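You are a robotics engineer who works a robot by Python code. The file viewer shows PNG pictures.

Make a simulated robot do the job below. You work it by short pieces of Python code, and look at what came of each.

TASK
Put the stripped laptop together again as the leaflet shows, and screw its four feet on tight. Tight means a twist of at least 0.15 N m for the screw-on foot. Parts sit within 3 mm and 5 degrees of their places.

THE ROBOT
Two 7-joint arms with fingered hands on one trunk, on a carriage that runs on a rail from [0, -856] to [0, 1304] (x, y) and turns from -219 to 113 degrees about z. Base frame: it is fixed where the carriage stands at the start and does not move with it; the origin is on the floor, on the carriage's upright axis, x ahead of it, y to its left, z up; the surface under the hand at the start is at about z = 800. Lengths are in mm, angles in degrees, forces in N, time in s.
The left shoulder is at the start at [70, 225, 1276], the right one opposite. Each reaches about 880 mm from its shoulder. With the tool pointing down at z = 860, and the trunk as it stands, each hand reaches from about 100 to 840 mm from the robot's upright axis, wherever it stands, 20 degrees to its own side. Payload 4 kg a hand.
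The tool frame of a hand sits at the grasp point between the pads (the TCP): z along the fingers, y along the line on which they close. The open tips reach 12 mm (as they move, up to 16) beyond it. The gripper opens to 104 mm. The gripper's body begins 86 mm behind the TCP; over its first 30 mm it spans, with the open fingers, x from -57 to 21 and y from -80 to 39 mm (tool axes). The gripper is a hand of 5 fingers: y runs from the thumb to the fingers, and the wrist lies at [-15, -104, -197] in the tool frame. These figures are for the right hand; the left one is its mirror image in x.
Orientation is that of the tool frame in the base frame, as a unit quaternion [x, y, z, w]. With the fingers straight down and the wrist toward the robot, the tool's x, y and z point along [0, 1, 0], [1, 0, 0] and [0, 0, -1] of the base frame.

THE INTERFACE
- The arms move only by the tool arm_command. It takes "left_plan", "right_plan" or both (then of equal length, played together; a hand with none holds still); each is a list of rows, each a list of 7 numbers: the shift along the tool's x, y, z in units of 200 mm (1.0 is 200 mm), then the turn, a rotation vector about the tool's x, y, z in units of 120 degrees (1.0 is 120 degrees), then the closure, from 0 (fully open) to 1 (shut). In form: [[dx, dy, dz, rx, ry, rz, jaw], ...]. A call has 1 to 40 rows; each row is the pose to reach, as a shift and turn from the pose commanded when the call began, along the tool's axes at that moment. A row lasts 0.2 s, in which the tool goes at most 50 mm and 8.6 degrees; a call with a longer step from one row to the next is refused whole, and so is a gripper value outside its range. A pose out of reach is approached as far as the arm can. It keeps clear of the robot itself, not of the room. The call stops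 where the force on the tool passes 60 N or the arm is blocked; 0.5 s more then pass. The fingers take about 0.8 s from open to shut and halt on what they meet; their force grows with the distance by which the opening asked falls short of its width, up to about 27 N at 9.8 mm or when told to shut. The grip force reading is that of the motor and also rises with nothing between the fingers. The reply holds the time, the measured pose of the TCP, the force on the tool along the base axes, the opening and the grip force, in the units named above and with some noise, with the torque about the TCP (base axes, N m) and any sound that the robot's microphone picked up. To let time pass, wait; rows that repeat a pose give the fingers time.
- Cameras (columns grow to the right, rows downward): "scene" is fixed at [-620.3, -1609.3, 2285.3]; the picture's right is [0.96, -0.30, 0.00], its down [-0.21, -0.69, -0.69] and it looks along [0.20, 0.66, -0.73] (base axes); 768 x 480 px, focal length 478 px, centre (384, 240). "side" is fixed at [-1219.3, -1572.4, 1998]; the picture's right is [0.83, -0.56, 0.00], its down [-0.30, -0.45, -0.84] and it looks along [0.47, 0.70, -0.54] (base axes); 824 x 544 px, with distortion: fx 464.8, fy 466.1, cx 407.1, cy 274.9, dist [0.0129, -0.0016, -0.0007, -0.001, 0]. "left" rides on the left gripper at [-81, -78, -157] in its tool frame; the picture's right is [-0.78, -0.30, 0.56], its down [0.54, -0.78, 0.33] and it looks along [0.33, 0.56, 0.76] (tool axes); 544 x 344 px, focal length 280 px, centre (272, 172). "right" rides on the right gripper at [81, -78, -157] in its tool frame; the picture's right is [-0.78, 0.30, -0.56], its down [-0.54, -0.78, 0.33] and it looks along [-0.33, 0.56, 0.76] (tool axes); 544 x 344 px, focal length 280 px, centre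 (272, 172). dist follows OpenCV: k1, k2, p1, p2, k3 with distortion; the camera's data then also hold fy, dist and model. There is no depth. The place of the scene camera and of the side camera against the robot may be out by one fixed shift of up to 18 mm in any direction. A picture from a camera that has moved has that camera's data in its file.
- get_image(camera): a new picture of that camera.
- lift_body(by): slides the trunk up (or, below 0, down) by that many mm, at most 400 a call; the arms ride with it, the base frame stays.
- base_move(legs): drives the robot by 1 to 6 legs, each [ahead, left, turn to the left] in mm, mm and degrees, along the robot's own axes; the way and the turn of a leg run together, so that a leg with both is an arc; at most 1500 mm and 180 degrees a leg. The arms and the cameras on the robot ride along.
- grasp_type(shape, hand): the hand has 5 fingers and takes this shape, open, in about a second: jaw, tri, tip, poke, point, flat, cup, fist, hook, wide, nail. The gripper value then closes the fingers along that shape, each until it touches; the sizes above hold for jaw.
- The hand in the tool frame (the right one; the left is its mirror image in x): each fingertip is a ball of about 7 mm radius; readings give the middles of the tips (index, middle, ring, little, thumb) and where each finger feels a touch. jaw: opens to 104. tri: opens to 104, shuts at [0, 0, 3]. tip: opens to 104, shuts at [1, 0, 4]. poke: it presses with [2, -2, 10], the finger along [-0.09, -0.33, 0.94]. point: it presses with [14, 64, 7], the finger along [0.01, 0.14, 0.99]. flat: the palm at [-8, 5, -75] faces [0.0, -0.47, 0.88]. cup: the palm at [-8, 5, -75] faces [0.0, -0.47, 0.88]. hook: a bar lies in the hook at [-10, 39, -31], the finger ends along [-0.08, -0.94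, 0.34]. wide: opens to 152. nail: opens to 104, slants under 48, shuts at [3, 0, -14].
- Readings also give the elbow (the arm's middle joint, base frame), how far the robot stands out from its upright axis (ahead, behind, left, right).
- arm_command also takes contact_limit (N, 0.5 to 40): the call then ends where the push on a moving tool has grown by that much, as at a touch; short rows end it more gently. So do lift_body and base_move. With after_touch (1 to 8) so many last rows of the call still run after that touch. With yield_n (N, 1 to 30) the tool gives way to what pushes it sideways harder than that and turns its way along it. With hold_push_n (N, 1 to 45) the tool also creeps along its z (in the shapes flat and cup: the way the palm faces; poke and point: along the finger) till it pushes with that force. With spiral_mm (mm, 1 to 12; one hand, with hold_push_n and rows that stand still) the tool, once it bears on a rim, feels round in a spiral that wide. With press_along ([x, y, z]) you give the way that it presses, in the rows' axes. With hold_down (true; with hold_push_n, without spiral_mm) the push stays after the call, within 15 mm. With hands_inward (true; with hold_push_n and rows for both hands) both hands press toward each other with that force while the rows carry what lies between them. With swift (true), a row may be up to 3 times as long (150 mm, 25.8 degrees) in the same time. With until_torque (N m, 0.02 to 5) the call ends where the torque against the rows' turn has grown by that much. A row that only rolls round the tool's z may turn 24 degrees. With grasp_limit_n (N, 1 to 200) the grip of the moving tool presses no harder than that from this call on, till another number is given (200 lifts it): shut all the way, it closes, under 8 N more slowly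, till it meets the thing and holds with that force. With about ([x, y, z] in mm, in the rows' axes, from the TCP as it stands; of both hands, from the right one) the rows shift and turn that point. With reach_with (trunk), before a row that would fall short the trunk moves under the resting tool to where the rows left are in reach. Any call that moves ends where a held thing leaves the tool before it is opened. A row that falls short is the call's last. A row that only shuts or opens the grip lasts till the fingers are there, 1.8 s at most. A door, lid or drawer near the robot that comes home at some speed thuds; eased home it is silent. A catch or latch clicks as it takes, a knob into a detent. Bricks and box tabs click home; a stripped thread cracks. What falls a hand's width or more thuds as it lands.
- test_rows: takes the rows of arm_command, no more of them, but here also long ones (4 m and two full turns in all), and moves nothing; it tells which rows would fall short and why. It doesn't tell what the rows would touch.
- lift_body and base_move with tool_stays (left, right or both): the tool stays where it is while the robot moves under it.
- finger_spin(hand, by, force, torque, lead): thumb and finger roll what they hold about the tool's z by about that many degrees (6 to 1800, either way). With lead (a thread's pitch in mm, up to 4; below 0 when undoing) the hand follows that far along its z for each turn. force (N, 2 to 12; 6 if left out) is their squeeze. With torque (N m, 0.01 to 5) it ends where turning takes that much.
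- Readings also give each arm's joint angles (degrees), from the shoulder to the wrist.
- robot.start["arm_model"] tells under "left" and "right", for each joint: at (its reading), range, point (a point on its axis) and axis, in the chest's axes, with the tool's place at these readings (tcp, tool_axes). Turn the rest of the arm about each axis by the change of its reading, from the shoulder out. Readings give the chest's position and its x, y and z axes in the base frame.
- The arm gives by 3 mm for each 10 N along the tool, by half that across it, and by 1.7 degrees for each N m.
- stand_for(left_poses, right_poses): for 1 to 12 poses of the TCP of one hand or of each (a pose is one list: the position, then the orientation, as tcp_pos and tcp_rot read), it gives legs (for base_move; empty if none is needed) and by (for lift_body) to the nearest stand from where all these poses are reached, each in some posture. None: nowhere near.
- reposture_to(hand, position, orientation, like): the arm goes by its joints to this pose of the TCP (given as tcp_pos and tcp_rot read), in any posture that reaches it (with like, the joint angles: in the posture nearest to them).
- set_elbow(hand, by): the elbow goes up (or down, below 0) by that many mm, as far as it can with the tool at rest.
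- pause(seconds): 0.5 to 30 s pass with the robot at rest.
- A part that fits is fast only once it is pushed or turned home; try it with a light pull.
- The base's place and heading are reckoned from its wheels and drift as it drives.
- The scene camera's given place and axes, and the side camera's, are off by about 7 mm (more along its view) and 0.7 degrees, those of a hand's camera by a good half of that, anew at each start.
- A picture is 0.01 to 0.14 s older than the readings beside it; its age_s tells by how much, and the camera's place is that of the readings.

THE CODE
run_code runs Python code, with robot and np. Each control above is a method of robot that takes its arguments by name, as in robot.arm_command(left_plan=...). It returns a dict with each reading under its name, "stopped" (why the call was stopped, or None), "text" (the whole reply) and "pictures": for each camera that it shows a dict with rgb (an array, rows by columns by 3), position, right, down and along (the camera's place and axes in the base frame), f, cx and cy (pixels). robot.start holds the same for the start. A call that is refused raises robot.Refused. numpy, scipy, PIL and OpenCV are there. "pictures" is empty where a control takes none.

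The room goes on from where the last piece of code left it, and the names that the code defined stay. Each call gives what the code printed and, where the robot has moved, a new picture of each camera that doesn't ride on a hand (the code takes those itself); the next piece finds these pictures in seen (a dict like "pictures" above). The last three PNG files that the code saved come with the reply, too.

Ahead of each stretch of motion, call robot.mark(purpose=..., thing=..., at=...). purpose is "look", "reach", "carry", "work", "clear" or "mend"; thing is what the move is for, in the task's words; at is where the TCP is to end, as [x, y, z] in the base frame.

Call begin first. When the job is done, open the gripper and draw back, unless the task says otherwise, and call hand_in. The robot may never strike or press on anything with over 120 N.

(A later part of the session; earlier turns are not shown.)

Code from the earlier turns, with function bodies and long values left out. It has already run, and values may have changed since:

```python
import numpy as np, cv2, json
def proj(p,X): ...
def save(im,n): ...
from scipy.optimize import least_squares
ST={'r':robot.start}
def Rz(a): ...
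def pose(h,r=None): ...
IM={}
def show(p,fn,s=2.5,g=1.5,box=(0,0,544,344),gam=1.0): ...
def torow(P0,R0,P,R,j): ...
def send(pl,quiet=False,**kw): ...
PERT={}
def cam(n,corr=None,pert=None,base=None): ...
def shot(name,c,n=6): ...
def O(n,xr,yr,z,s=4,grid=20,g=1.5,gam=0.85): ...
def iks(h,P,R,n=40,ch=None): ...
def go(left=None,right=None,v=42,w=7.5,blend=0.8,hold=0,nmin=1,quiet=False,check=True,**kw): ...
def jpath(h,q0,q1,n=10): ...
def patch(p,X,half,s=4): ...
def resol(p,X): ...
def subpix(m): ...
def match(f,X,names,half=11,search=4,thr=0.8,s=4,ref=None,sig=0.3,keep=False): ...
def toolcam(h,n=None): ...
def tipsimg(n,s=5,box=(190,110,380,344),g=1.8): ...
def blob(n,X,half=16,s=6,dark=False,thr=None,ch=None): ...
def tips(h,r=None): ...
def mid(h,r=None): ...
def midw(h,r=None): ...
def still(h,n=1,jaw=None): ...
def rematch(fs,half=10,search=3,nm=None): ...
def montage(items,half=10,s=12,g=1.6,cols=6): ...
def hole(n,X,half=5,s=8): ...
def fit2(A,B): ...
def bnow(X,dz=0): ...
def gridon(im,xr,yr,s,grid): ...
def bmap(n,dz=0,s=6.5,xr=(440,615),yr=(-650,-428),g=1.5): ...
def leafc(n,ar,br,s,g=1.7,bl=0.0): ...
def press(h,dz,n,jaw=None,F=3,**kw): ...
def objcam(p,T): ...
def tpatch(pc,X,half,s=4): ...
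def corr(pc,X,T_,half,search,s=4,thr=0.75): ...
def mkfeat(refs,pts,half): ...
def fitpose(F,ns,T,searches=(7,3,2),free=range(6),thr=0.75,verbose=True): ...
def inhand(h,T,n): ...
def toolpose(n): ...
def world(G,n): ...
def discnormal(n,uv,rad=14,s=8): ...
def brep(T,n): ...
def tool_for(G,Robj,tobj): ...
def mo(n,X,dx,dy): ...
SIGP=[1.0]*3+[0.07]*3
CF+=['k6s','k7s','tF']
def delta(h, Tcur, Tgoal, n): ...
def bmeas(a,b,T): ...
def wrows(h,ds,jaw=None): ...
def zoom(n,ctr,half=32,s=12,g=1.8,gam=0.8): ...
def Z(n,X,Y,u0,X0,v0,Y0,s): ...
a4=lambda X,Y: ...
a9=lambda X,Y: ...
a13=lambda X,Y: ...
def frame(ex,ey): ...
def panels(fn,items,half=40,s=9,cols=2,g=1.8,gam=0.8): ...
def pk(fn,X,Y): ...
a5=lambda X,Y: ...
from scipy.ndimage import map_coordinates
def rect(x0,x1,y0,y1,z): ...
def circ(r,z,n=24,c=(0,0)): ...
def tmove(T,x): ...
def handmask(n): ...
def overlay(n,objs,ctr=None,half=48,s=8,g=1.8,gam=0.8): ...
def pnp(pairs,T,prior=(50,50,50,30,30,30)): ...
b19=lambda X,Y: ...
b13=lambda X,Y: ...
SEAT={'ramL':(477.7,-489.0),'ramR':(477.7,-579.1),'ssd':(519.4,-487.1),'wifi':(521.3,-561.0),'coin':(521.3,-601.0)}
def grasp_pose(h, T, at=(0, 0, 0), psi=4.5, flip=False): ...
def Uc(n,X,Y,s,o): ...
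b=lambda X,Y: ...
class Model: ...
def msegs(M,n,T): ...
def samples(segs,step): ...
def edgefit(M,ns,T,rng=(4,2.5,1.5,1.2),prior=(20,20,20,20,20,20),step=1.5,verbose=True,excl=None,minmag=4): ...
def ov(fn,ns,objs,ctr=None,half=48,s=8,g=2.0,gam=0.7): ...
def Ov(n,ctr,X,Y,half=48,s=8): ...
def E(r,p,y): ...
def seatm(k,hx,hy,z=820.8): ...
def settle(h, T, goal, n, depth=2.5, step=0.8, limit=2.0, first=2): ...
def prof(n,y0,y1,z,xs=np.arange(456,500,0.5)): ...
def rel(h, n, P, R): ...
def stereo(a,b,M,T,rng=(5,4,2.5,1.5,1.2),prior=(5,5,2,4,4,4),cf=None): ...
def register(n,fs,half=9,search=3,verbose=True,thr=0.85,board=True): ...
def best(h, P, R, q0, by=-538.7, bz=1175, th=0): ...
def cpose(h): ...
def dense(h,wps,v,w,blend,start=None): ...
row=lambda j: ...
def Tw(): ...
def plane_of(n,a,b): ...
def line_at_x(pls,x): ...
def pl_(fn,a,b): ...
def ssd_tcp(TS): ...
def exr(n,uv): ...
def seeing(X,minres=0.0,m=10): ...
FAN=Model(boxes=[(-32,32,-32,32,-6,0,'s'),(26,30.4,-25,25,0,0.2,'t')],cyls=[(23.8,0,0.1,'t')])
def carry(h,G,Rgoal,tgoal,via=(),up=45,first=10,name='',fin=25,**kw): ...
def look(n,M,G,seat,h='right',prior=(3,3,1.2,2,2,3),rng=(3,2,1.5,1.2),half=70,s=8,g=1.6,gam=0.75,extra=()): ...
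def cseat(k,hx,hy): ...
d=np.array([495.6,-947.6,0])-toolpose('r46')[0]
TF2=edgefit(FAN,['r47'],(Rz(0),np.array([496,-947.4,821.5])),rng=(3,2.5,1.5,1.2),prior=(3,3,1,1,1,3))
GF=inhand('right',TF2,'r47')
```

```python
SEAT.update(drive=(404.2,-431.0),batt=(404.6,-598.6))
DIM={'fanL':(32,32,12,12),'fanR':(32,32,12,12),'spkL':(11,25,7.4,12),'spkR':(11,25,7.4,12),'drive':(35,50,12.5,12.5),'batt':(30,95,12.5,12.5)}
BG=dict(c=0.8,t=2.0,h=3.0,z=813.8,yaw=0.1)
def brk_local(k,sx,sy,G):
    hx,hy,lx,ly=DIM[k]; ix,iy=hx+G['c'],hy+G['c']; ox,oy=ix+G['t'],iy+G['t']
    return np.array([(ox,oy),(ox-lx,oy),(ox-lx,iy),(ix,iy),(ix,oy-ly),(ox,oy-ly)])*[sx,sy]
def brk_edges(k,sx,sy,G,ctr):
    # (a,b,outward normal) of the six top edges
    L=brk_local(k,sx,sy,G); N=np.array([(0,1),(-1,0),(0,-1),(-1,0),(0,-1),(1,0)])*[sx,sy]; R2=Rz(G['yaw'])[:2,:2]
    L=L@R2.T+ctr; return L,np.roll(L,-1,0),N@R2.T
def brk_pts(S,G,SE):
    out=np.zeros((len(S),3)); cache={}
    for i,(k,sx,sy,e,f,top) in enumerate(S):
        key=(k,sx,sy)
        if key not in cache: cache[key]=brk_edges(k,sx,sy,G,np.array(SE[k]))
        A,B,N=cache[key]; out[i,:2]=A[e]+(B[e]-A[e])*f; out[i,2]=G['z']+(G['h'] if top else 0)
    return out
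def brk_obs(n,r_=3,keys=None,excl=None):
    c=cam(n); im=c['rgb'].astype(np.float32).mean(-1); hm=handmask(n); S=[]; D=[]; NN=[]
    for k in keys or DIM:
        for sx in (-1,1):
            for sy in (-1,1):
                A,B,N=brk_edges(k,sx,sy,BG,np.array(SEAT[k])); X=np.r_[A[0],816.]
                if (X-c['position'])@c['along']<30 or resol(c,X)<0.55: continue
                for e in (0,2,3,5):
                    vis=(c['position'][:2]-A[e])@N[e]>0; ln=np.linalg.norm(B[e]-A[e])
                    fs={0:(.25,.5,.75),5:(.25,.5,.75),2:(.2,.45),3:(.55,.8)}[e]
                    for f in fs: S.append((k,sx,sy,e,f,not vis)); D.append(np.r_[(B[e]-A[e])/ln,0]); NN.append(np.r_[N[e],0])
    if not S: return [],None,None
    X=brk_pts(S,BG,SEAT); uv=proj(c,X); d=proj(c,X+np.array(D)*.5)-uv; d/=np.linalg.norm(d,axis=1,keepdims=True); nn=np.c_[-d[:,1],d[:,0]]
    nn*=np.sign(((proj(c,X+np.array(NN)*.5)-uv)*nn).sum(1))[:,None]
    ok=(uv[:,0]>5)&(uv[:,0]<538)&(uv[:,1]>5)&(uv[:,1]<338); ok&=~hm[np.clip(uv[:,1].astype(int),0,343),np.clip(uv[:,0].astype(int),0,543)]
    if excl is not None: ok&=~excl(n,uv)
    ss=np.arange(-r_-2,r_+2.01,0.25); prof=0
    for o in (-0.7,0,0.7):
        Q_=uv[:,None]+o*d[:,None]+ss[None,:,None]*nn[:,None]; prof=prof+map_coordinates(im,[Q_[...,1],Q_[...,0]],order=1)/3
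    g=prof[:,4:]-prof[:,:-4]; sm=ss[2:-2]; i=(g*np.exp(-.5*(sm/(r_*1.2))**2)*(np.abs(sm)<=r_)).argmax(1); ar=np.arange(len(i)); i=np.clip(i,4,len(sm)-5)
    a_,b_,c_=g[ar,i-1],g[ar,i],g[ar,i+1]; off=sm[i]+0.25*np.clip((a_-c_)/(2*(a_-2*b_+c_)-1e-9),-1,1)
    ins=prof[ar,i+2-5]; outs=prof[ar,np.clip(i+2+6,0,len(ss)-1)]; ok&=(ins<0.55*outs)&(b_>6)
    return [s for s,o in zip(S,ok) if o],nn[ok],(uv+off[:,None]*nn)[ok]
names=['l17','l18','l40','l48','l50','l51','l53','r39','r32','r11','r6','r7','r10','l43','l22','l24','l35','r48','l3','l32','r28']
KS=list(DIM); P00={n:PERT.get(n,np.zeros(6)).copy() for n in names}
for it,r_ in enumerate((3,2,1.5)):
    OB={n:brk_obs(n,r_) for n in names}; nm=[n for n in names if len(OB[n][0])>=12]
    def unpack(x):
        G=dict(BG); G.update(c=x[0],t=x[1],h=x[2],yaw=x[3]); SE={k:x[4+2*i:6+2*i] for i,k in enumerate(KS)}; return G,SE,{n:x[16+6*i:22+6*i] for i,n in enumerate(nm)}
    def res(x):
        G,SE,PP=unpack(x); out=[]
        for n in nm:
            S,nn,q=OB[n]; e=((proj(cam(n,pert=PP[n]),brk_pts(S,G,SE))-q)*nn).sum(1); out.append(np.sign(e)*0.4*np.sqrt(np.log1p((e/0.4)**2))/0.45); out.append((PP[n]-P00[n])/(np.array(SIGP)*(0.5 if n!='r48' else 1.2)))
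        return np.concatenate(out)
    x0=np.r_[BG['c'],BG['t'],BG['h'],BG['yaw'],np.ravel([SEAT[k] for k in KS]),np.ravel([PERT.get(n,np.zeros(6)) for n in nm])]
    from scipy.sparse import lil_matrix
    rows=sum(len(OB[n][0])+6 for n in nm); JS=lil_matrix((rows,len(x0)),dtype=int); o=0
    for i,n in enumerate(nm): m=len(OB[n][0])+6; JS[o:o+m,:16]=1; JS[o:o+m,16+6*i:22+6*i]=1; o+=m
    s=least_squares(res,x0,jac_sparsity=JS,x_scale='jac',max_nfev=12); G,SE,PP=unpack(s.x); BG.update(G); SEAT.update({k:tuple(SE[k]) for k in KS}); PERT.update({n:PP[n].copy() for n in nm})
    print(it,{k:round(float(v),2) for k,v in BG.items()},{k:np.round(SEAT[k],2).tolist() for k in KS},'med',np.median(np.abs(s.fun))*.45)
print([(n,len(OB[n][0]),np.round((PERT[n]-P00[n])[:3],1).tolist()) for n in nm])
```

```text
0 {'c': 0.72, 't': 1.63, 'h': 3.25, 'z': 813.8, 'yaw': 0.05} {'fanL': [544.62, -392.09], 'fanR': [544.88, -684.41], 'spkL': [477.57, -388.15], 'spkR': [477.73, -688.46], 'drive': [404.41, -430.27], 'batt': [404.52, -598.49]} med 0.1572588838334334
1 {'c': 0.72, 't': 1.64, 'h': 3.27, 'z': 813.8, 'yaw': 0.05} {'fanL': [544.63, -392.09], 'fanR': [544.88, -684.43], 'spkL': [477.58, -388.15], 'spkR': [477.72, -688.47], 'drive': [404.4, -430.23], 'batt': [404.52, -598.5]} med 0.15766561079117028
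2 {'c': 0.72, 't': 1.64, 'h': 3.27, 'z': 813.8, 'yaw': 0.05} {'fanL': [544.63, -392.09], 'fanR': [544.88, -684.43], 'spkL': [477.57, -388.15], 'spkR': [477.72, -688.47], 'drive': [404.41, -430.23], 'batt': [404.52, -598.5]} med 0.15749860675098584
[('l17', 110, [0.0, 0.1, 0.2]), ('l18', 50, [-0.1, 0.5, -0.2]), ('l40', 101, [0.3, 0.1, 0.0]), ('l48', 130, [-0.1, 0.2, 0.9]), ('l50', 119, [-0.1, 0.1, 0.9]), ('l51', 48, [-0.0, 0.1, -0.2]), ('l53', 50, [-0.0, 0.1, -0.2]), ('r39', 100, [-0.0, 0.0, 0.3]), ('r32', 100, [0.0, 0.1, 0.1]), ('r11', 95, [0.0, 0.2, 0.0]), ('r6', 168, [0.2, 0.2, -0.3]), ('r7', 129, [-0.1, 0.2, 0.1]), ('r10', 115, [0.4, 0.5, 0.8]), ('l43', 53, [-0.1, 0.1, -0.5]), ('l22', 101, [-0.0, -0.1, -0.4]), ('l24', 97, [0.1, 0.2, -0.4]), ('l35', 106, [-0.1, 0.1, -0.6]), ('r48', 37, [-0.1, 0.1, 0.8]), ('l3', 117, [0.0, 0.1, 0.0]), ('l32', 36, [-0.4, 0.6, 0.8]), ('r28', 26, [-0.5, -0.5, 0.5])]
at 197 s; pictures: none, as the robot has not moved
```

```python
def hullmask(n,items,grow=2):
    m=np.zeros((344,544),np.uint8); c=cam(n)
    for M,T in items:
        P=[(x,y,z) for b in M.boxes[:getattr(M,'nb',1)] for x in b[0:2] for y in b[2:4] for z in b[4:6]]
        cv2.fillConvexPoly(m,cv2.convexHull(np.round(proj(c,np.array(P,float)@T[0].T+T[1])).astype(np.int32)),1)
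    return cv2.dilate(m,np.ones((2*grow+1,2*grow+1),np.uint8))>0
PLACED=[]
def regb(n,held=(),rs=(3.5,2,1.5),sig=1.0):
    p0=PERT.get(n,np.zeros(6)).copy()
    for r_ in rs:
        m=hullmask(n,list(held)+PLACED); ex=lambda n,uv:m[np.clip(uv[:,1].astype(int),0,343),np.clip(uv[:,0].astype(int),0,543)]
        S,nn,q=brk_obs(n,r_,excl=ex)
        if len(S)<6: print('regb: too few',len(S)); return
        X=brk_pts(S,BG,SEAT)
        def res(x):
            e=((proj(cam(n,pert=x),X)-q)*nn).sum(1); sc=max(.4,r_/4); return np.r_[np.sign(e)*sc*np.sqrt(np.log1p((e/sc)**2))/0.45,(x-p0)/(np.array(SIGP)*sig)]
        s=least_squares(res,PERT.get(n,p0)); PERT[n]=s.x
    print('regb',n,len(S),'med %.2f'%(np.median(np.abs(s.fun[:-6]))*.45),'shift',cam(n)['position']-cam(n,pert=p0)['position'])
def cseat(k):
    segs=[]
    for sx in (-1,1):
        for sy in (-1,1):
            A,B,_=brk_edges(k,sx,sy,BG,np.array(SEAT[k])); segs+=[(tuple(a)+(817.05,),tuple(b)+(817.05,)) for a,b in zip(A,B)]
    return segs,(np.eye(3),np.zeros(3))
def look(n,M,G,k,h='right',prior=(3,3,1.2,2,2,3),rng=(3,2,1.5,1.2),half=70,s=8,g=1.6,gam=0.75,new=True,T0=None,ctr=None):
    if new: shot(n,h,5)
    register(n,CF,thr=0.8); f=(lambda:world(G,n)) if T0 is None else (lambda:T0)
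    regb(n,[(M,f())]); Ta=f(); print('expected',Ta[1])
    T=edgefit(M,[n],Ta,rng=rng,prior=prior); ov('a',[n],[(M,T),cseat(k)],ctr=T[1] if ctr is None else ctr,half=half,s=s,g=g,gam=gam)
    print('off seat',T[1][:2]-SEAT[k]); return T
T=look('r48',FAN,GF,'fanL',new=False)
```

```text
reg r48 shift [-0.6   0.31 -0.59] n 2 inl 2 med 0.14
regb r48 26 med 0.13 shift [ 0.25 -0.07 -0.06]
expected [ 541.31 -391.95  828.26]
edgefit [('r48', 197)] med 0.11 t [ 541.59 -392.4   828.4 ] rpy [0.61 0.49 1.12]
off seat [-3.03 -0.31]
at 197 s; pictures: a.png
```

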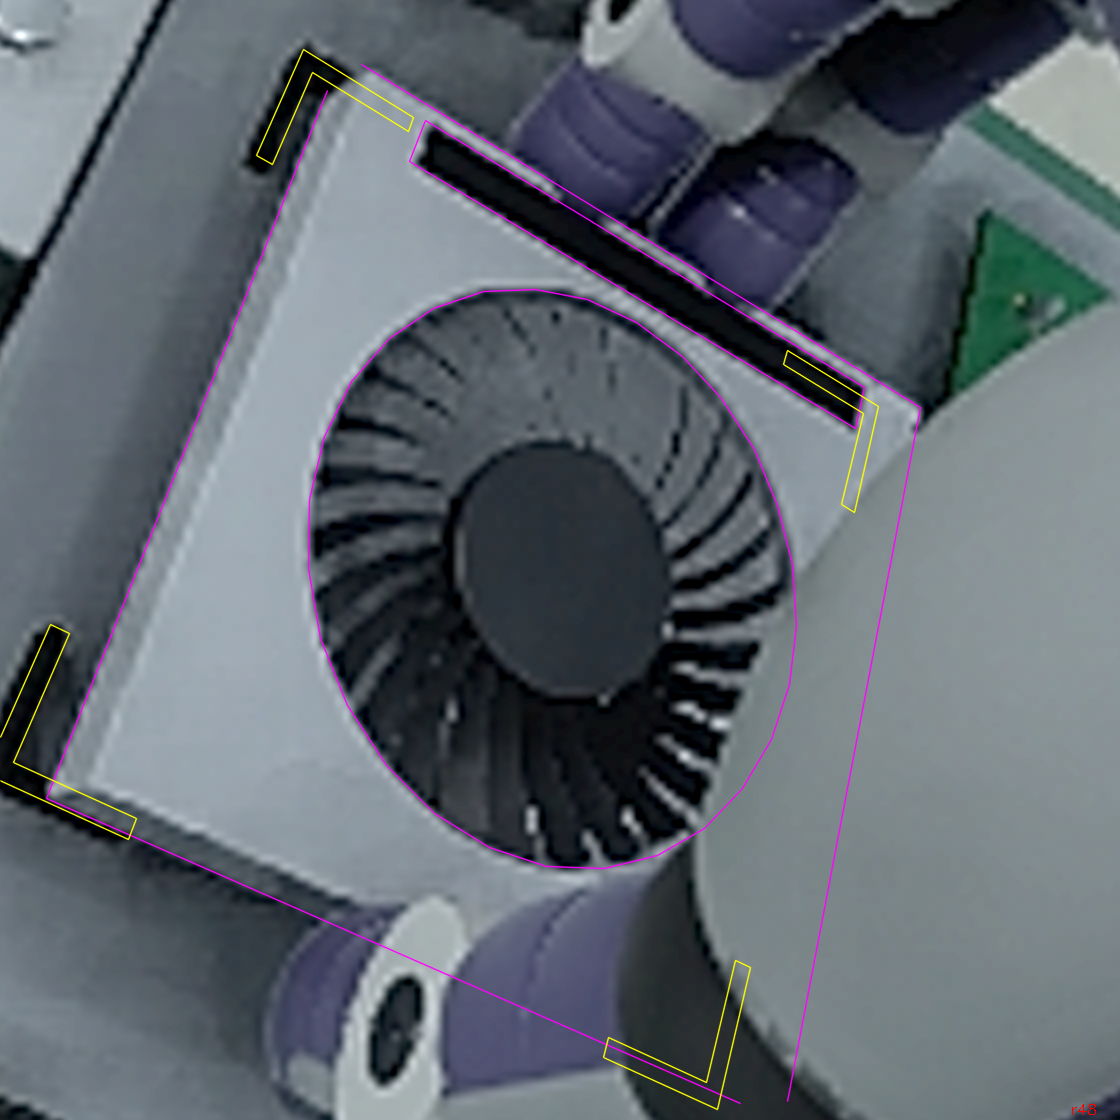

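```python
settle('right',T,(E(0,0,0.05),np.array([*SEAT['fanL'],824.5])),'r48',depth=2.5,step=0.9,limit=2)
GF=inhand('right',T,'r48'); T=look('r49',FAN,GF,'fanL',prior=(3,3,.7,2,2,3))
```

```text
t=198.3 stopped=stopped in row 7 (right hand): the force on the tool changed by as much as was asked; the commanded pose now lies on the row's line, as far along as the tool got
 right [ 548.1 -391.4  823.7] yaw -3.5 tilt 1.0 F [0.1, 0.6, 0.3] T [0.01, 0.04, 0.07] gap 57.5 grip 7.5 q [64, -5, -88, 77, 26, -86, 87]
  | right_touch: [[9.0, 29.0, 3.9], [-8.7, 29.7, 4.7], -, -, [-0.1, -35.1, 3.3]]
  | right joints allow a turn about the tool's z of: [30.0, -140.0]
  | stopped in row 7 (right hand): the force on the tool changed by as much as was asked; the commanded pose now lies on the row's line, as far along as the tool got
reg r49 shift [-0.35  0.92 -0.97] n 2 inl 2 med 0.14
regb r49 27 med 0.09 shift [ 0.08 -0.19 -0.37]
expected [ 543.96 -392.11  825.13]
edgefit [('r49', 200)] med 0.11 t [ 544.02 -391.74  825.14] rpy [-1.41  0.47 -0.96]
off seat [-0.61  0.35]
at 198 s; pictures: scene, side, a.png
```

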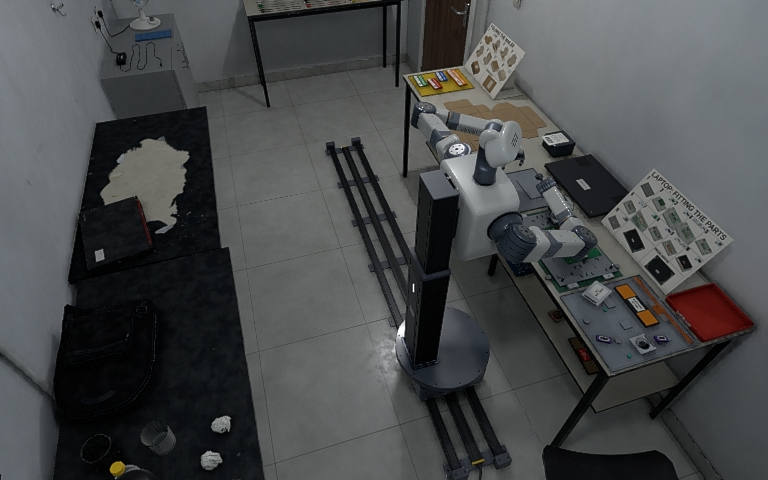

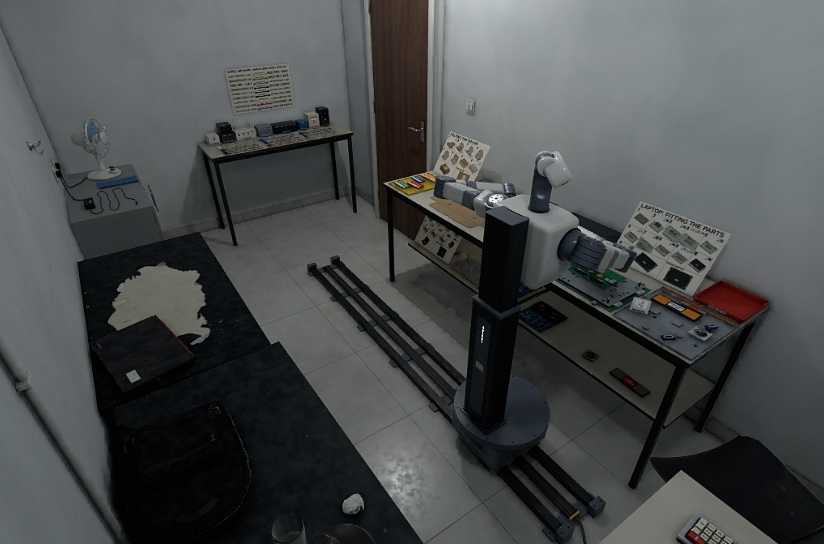

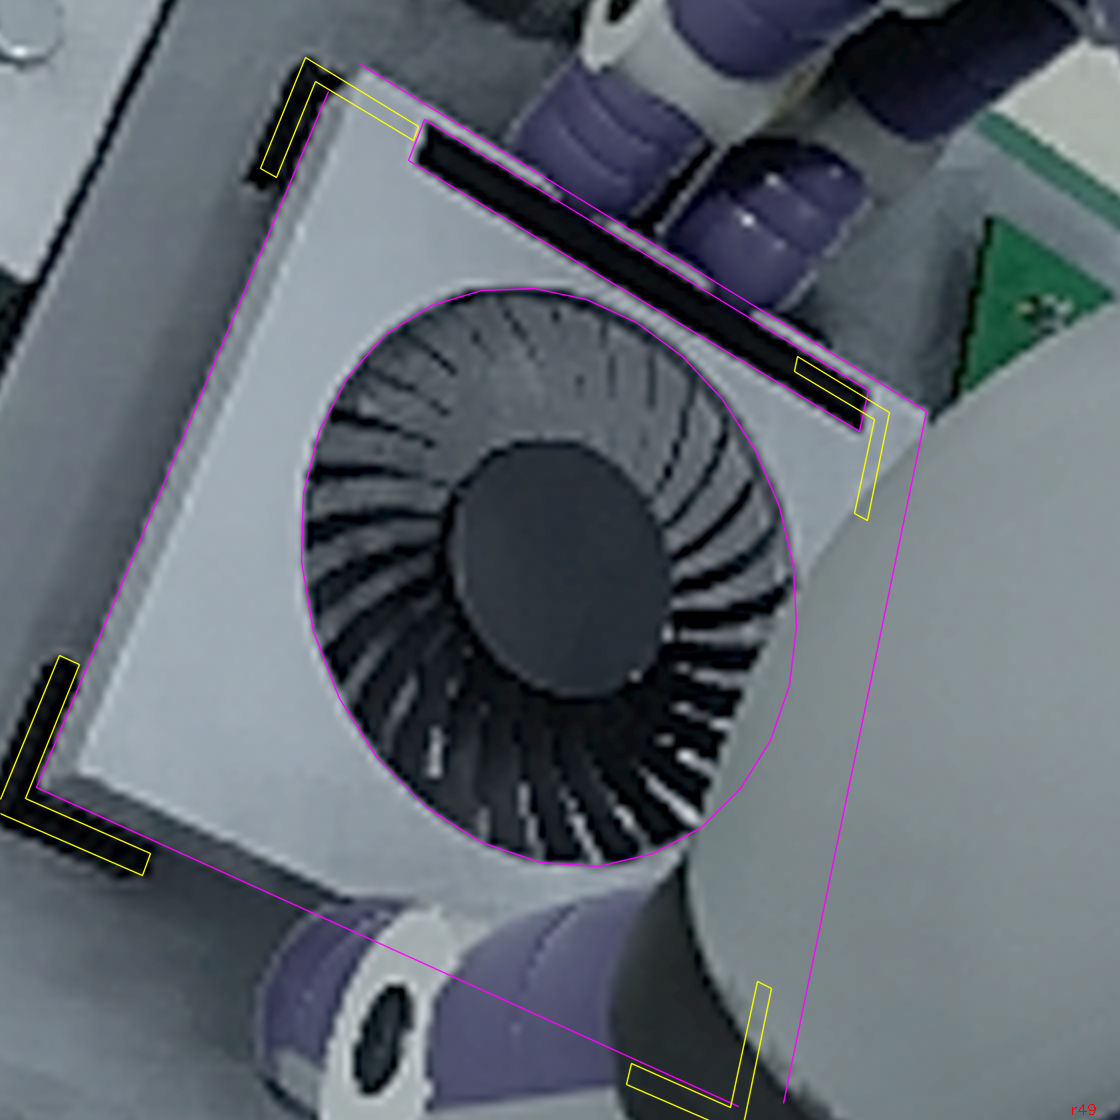

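```python
Pn,Rn=delta('right',T,(E(-1.4,0.47,-0.2),np.r_[SEAT['fanL'],825.7]),'r49'); P0,R0=pose('right')
send({'right_plan':[torow(P0,R0,Pn,Rn,0.415)]*3})
GF=inhand('right',T,'r49'); T=look('r50',FAN,GF,'fanL',prior=(4,3,.7,2,2,3),rng=(5,3,2,1.5,1.2)); print(ST['r']['right_fingertips'])
```

```text
t=199.0 stopped=None
 right [ 547.3 -393.7  827.3] yaw -3.1 tilt 1.2 F [0.8, 1.2, 0.0] T [-0.02, 0.01, 0.02] gap 61.0 grip 0.0 q [65, -4, -88, 77, 26, -86, 87]
  | left_mean force: [0.08, 0.13, -0.13]
  | right_mean force: [-0.57, 0.33, -0.22]
  | right_touch: [-, -, -, -, [0.0, -35.1, 2.7]]
  | right joints allow a turn about the tool's z of: [30.0, -140.0]
reg r50 shift [ 0.22  0.27 -0.22] n 2 inl 2 med 0.15
regb r50 30 med 0.12 shift [ 0.27  0.13 -0.36]
expected [ 544.76 -393.02  826.05]
edgefit [('r50', 198)] med 0.13 t [ 546.03 -393.19  825.44] rpy [-2.52  4.23 -1.44]
off seat [ 1.41 -1.1 ]
[[9.2, 34.7, 4.1], [-8.3, 35.6, 4.4], [-25.4, -4.8, -66.2], [-36.9, -5.1, -69.5], [0.1, -42.0, 3.0]]
at 199 s; pictures: scene, side, a.png
```

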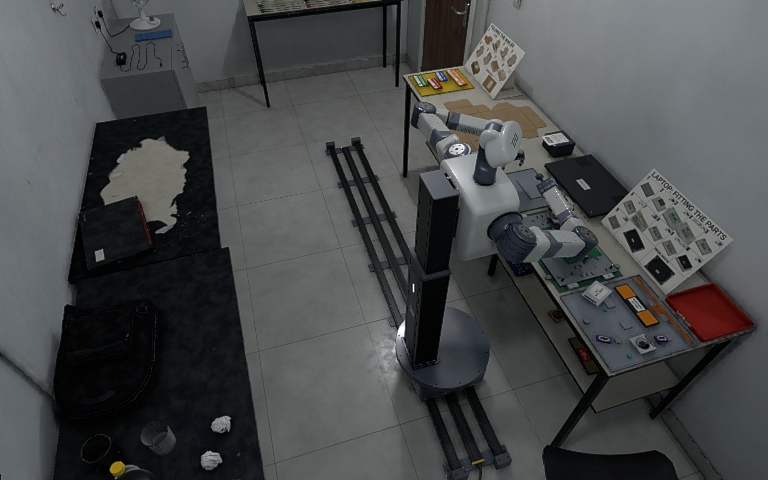

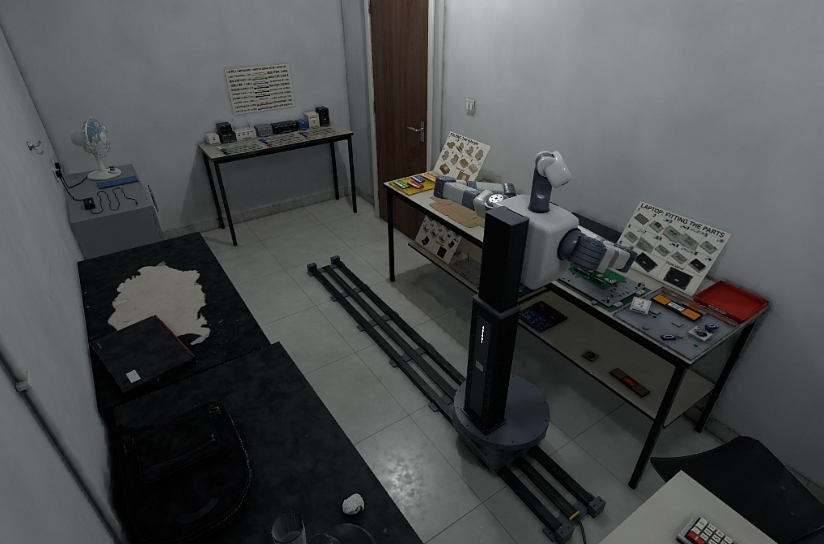

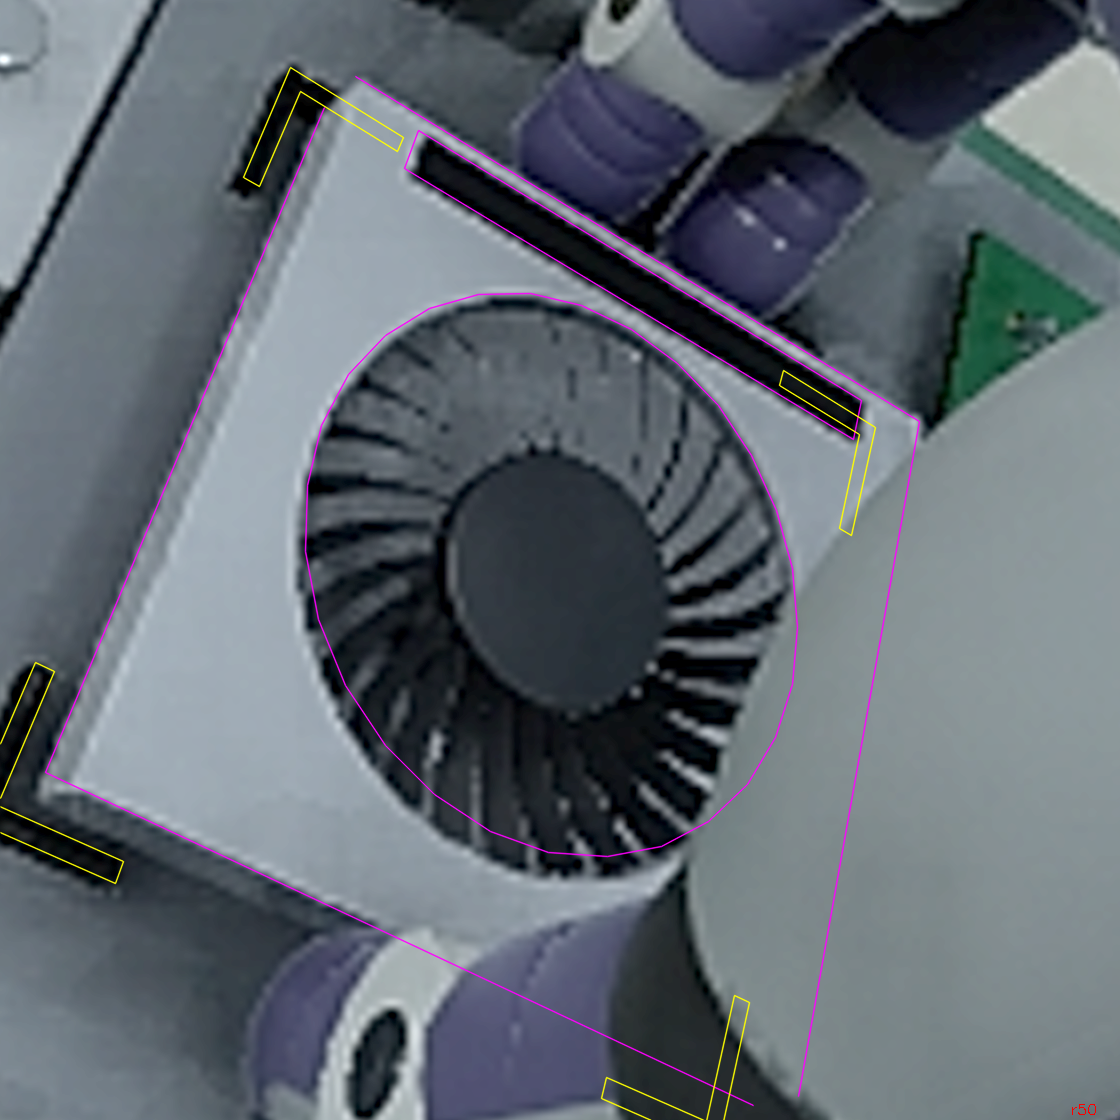

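```python
shot('r51','right',5); register('r51',CF,thr=0.8); regb('r51',[(FAN,T)])
for p0 in (0,4,8):
    T=edgefit(FAN,['r51'],(E(-1,p0,-0.5),np.array([544.6,-392.6,825.5])),rng=(3,2,1.5,1.2),prior=(3,3,2,4,6,3))
ov('a',['r51'],[(FAN,T),cseat('fanL')],ctr=T[1]+[-3,3,0],half=72,s=8,g=1.6,gam=.75)
for sx in (-1,1):
    for sy in (-1,1): print(sx,sy,T[0]@np.array([32*sx,32*sy,-6])+T[1]-np.r_[np.array(SEAT['fanL'])+[32*sx,32*sy],813.8])
```

```text
reg r51 shift [ 0.22  0.27 -0.22] n 2 inl 2 med 0.15
regb r51 33 med 0.14 shift [ 0.32 -0.01 -0.8 ]
edgefit [('r51', 200)] med 0.09 t [ 544.29 -393.05  825.63] rpy [-1.46  0.73 -0.39]
edgefit [('r51', 197)] med 0.14 t [ 546.43 -393.57  824.19] rpy [-2.58  3.75 -1.31]
edgefit [('r51', 197)] med 0.14 t [ 546.34 -393.49  824.45] rpy [-2.57  3.98 -1.35]
-1 -1 [ 0.72 -0.86  8.32]
-1 1 [ 2.03 -0.94  5.46]
1 -1 [ 0.55 -2.37  3.88]
1 1 [ 1.86 -2.45  1.02]
at 199 s; pictures: a.png
```

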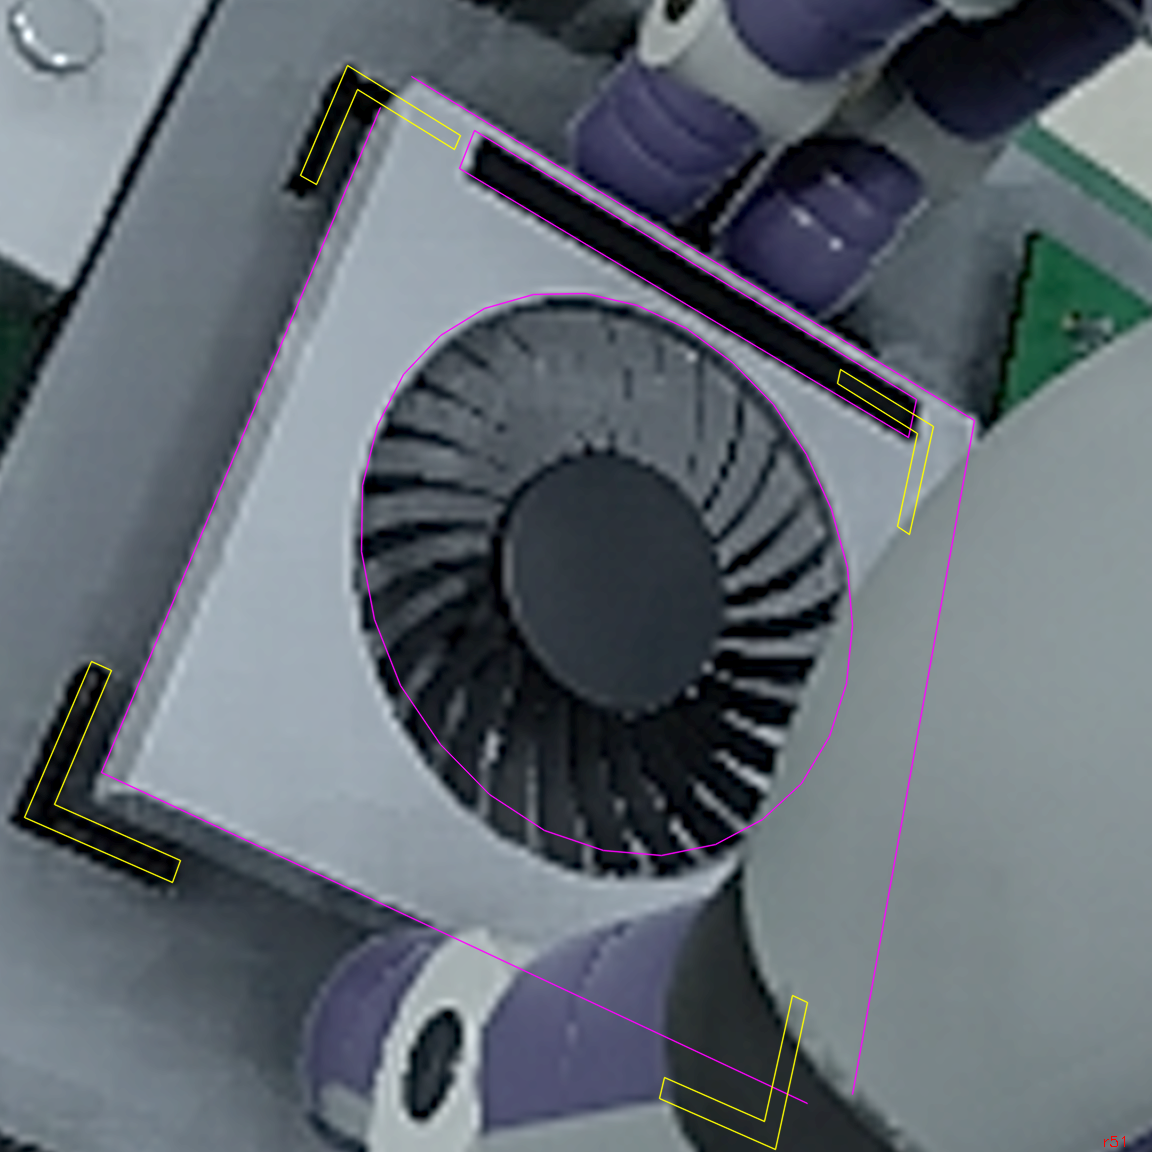

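```python
T=edgefit(FAN,['r51'],(E(-1,0,-0.5),np.array([544.6,-392.6,825.5])),rng=(2,1.5,1.2),prior=(3,3,2,4,6,3))
Pn,Rn=delta('right',T,(E(-1.4,0.6,0.05),np.r_[SEAT['fanL'],T[1][2]-0.3]),'r51'); P0,R0=pose('right')
send({'right_plan':[torow(P0,R0,Pn,Rn,0.415)]*2},quiet=True)
GF=inhand('right',T,'r51'); T=look('r52',FAN,GF,'fanL',prior=(3,3,.7,2,2,3),rng=(2,1.5,1.2))
```

```text
edgefit [('r51', 200)] med 0.09 t [ 544.29 -393.05  825.63] rpy [-1.46  0.73 -0.39]
reg r52 shift [-0.61  0.15 -0.47] n 2 inl 2 med 0.14
regb r52 28 med 0.10 shift [-0.05  0.    0.01]
expected [ 544.6  -391.53  826.39]
edgefit [('r52', 201)] med 0.10 t [ 544.41 -391.31  826.06] rpy [-3.36  1.65  0.31]
off seat [-0.21  0.78]
at 200 s; pictures: scene, side, a.png
```

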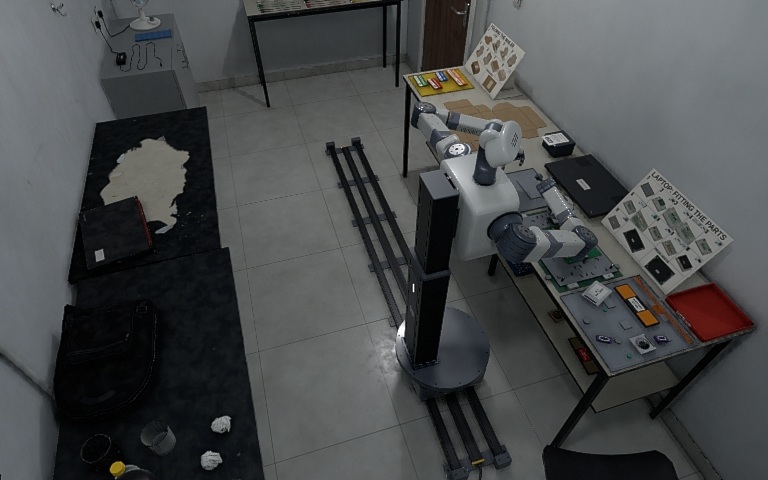

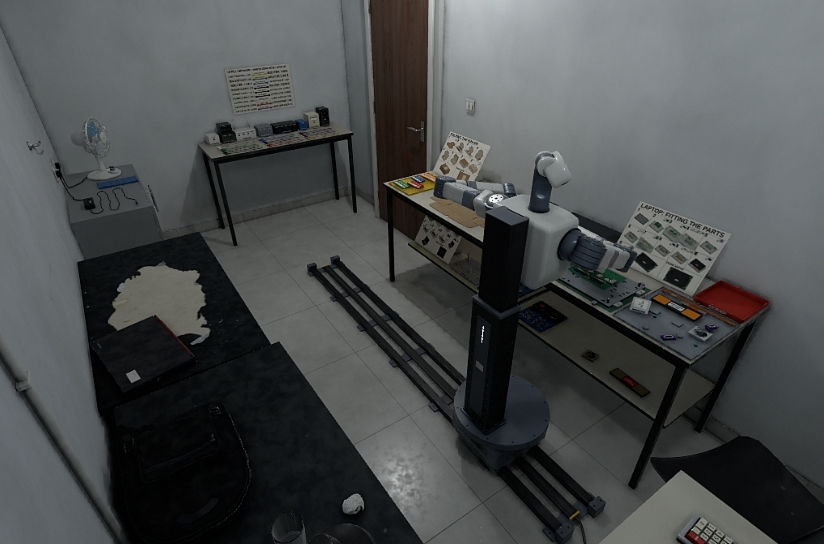

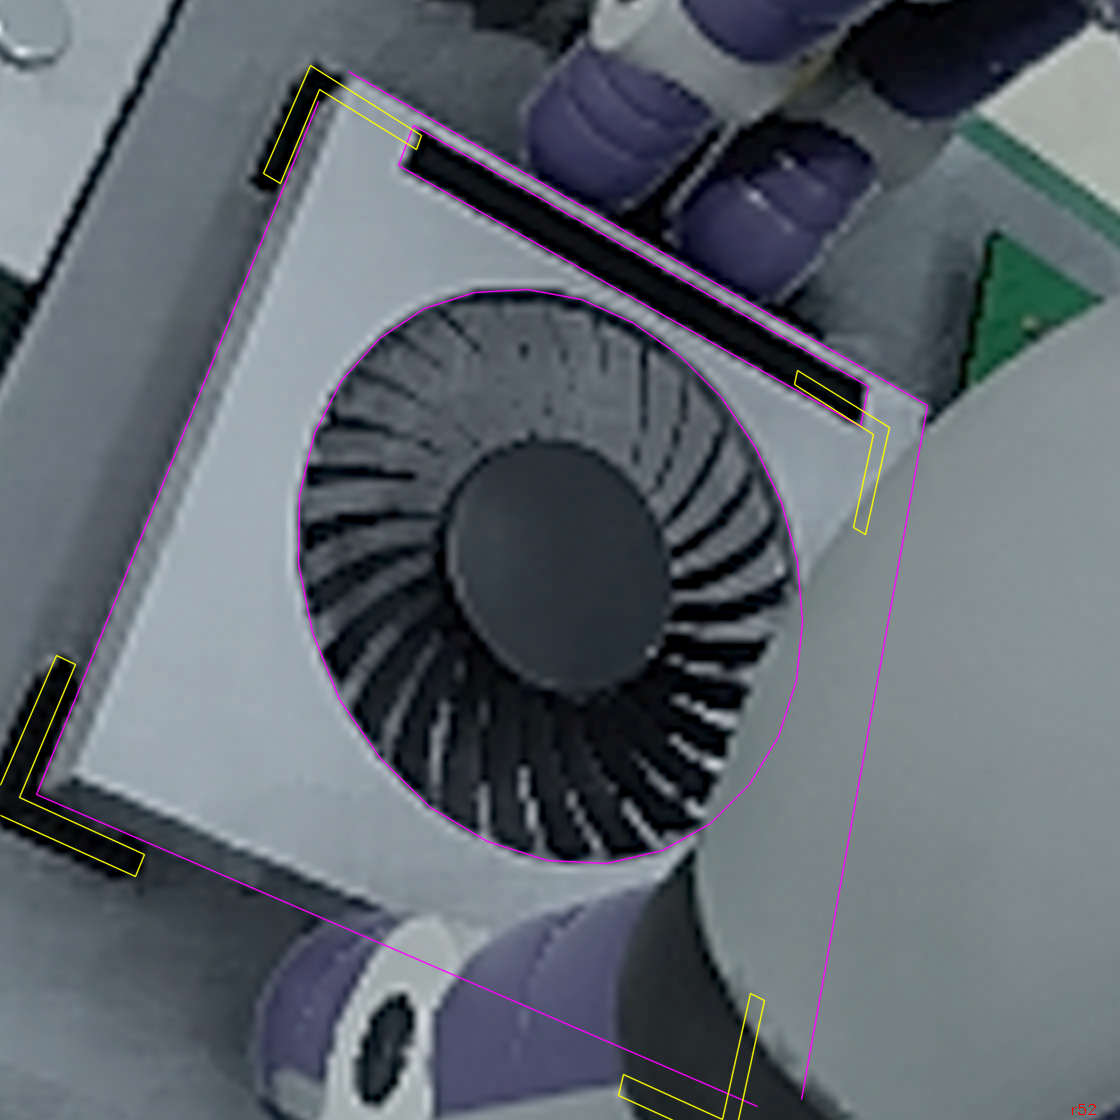

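```python
robot.mark(purpose='clear',thing='first fan',at=[546,-392,836])
send(wrows('right',[(0.2,-0.1,-1.0),(0.2,-0.1,-1.0),(0.2,-0.1,-0.6),(-1,0,9)],jaw=[0.415,0.3,0.3,0.3]),quiet=True)
TFL=(Rz(0.05),np.r_[SEAT['fanL'],820.5]); T=look('r53',FAN,GF,'fanL',prior=(3,3,2,3,3,3),rng=(2,1.5,1.2),T0=TFL)
```

```text
reg r53 shift [-0.27 -0.25  0.08] n 3 inl 3 med 0.26
regb r53 24 med 0.12 shift [ 0.43  0.2  -0.31]
expected [ 544.63 -392.09  820.5 ]
edgefit [('r53', 213)] med 0.12 t [ 544.37 -391.27  822.36] rpy [-0.15 -0.05  0.07]
off seat [-0.25  0.82]
at 201 s; pictures: scene, side, a.png
```

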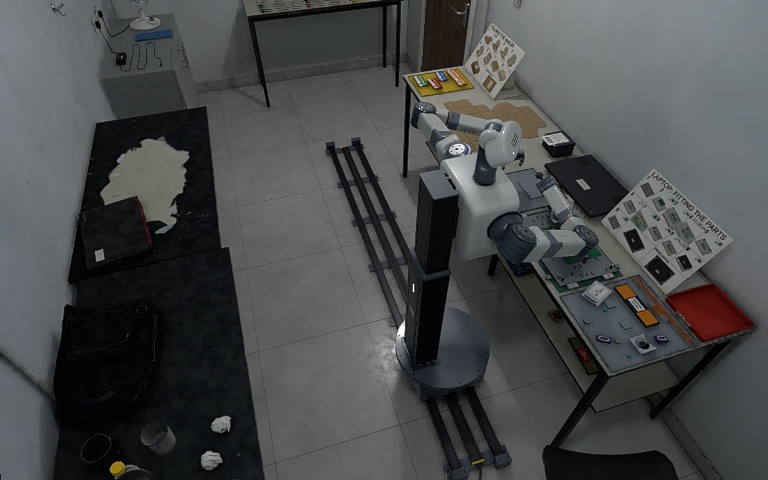

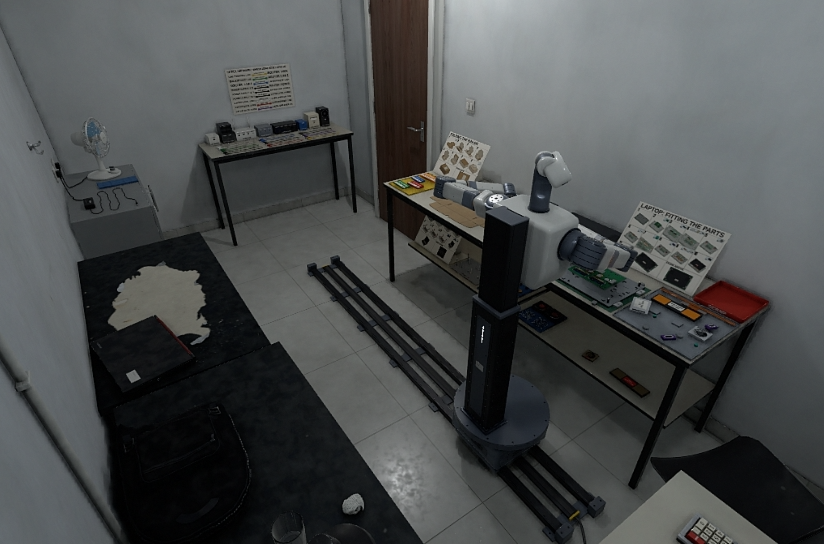

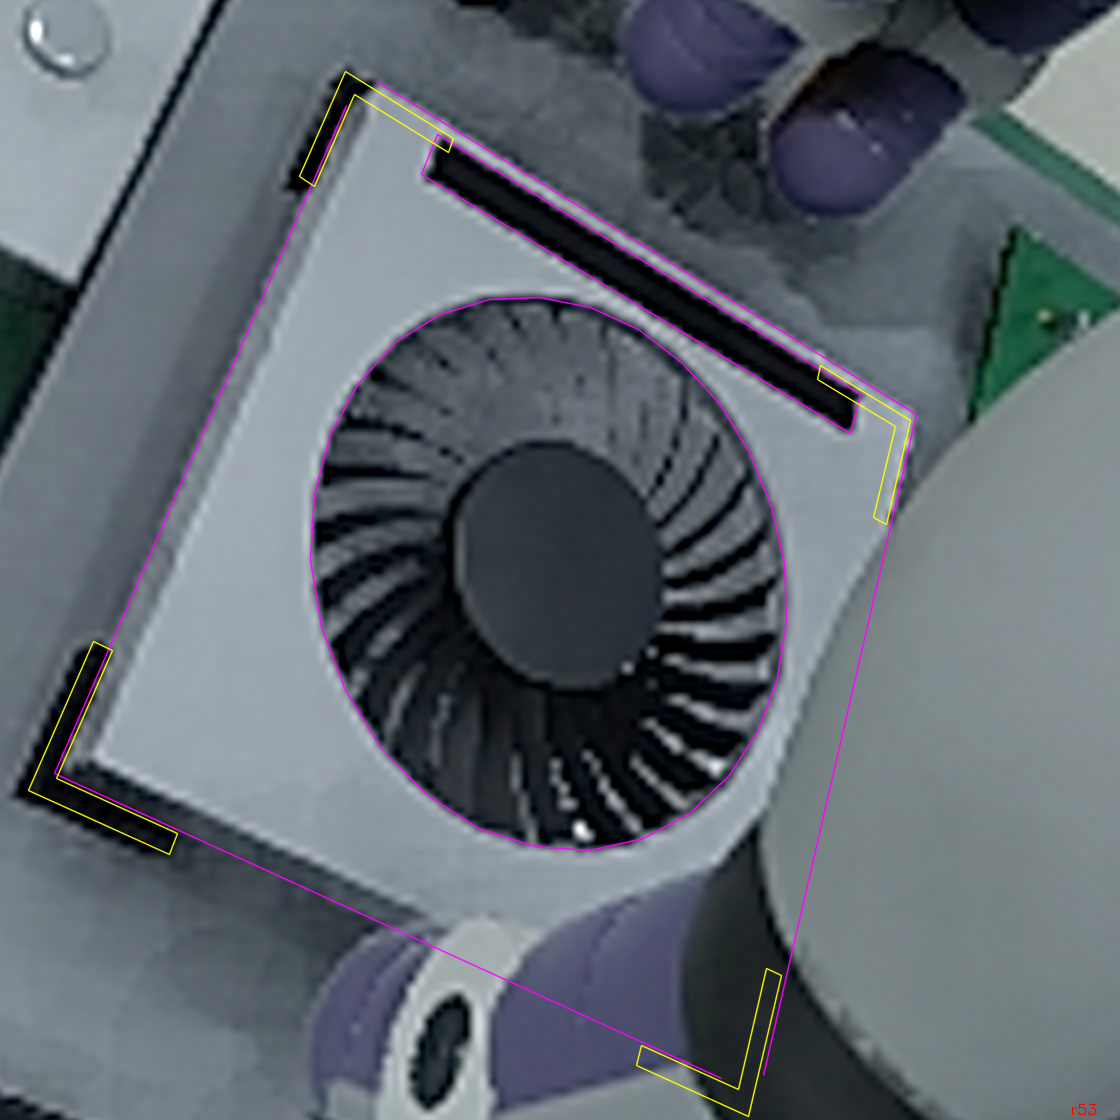

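```python
robot.mark(purpose='work',thing='first fan',at=[545,-392,830])
print(toolpose('r53')[0])
send(wrows('right',[(-0.5,0,1),(-1,0,0.5)]+[(-1,0,-z) for z in (1,2.2,3.4,4.6,5.8,7,8.2)],jaw=[0.5]+[0.62]*8),contact_limit=8)
T=look('r54',FAN,GF,'fanL',prior=(3,3,2,3,3,3),rng=(2,1.5,1.2),T0=TFL)
```

```text
[ 547.56 -390.92  835.03]
t=203.8 stopped=stopped in row 8 (right hand): the force on the tool changed by as much as was asked; the commanded pose now lies on the row's line, as far along as the tool got
 right [ 546.4 -390.8  834.1] yaw -2.4 tilt 1.6 F [-0.7, 0.6, 1.4] T [0.0, 0.05, -0.01] gap 39.7 grip 0.1 q [65, -4, -87, 78, 26, -86, 86]
  | right_touch: [-, -, -, -, [4.0, -31.9, 12.3]]
  | right joints allow a turn about the tool's z of: [40.0, -140.0]
  | stopped in row 8 (right hand): the force on the tool changed by as much as was asked; the commanded pose now lies on the row's line, as far along as the tool got
reg r54 shift [ 0.24  0.37 -0.12] n 3 inl 3 med 0.13
regb r54 24 med 0.09 shift [ 0.16  0.27 -0.18]
expected [ 544.63 -392.09  820.5 ]
edgefit [('r54', 207)] med 0.23 t [ 544.15 -391.51  821.74] rpy [-0.65  0.61 -0.38]
off seat [-0.48  0.58]
at 204 s; pictures: scene, side, a.png
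```

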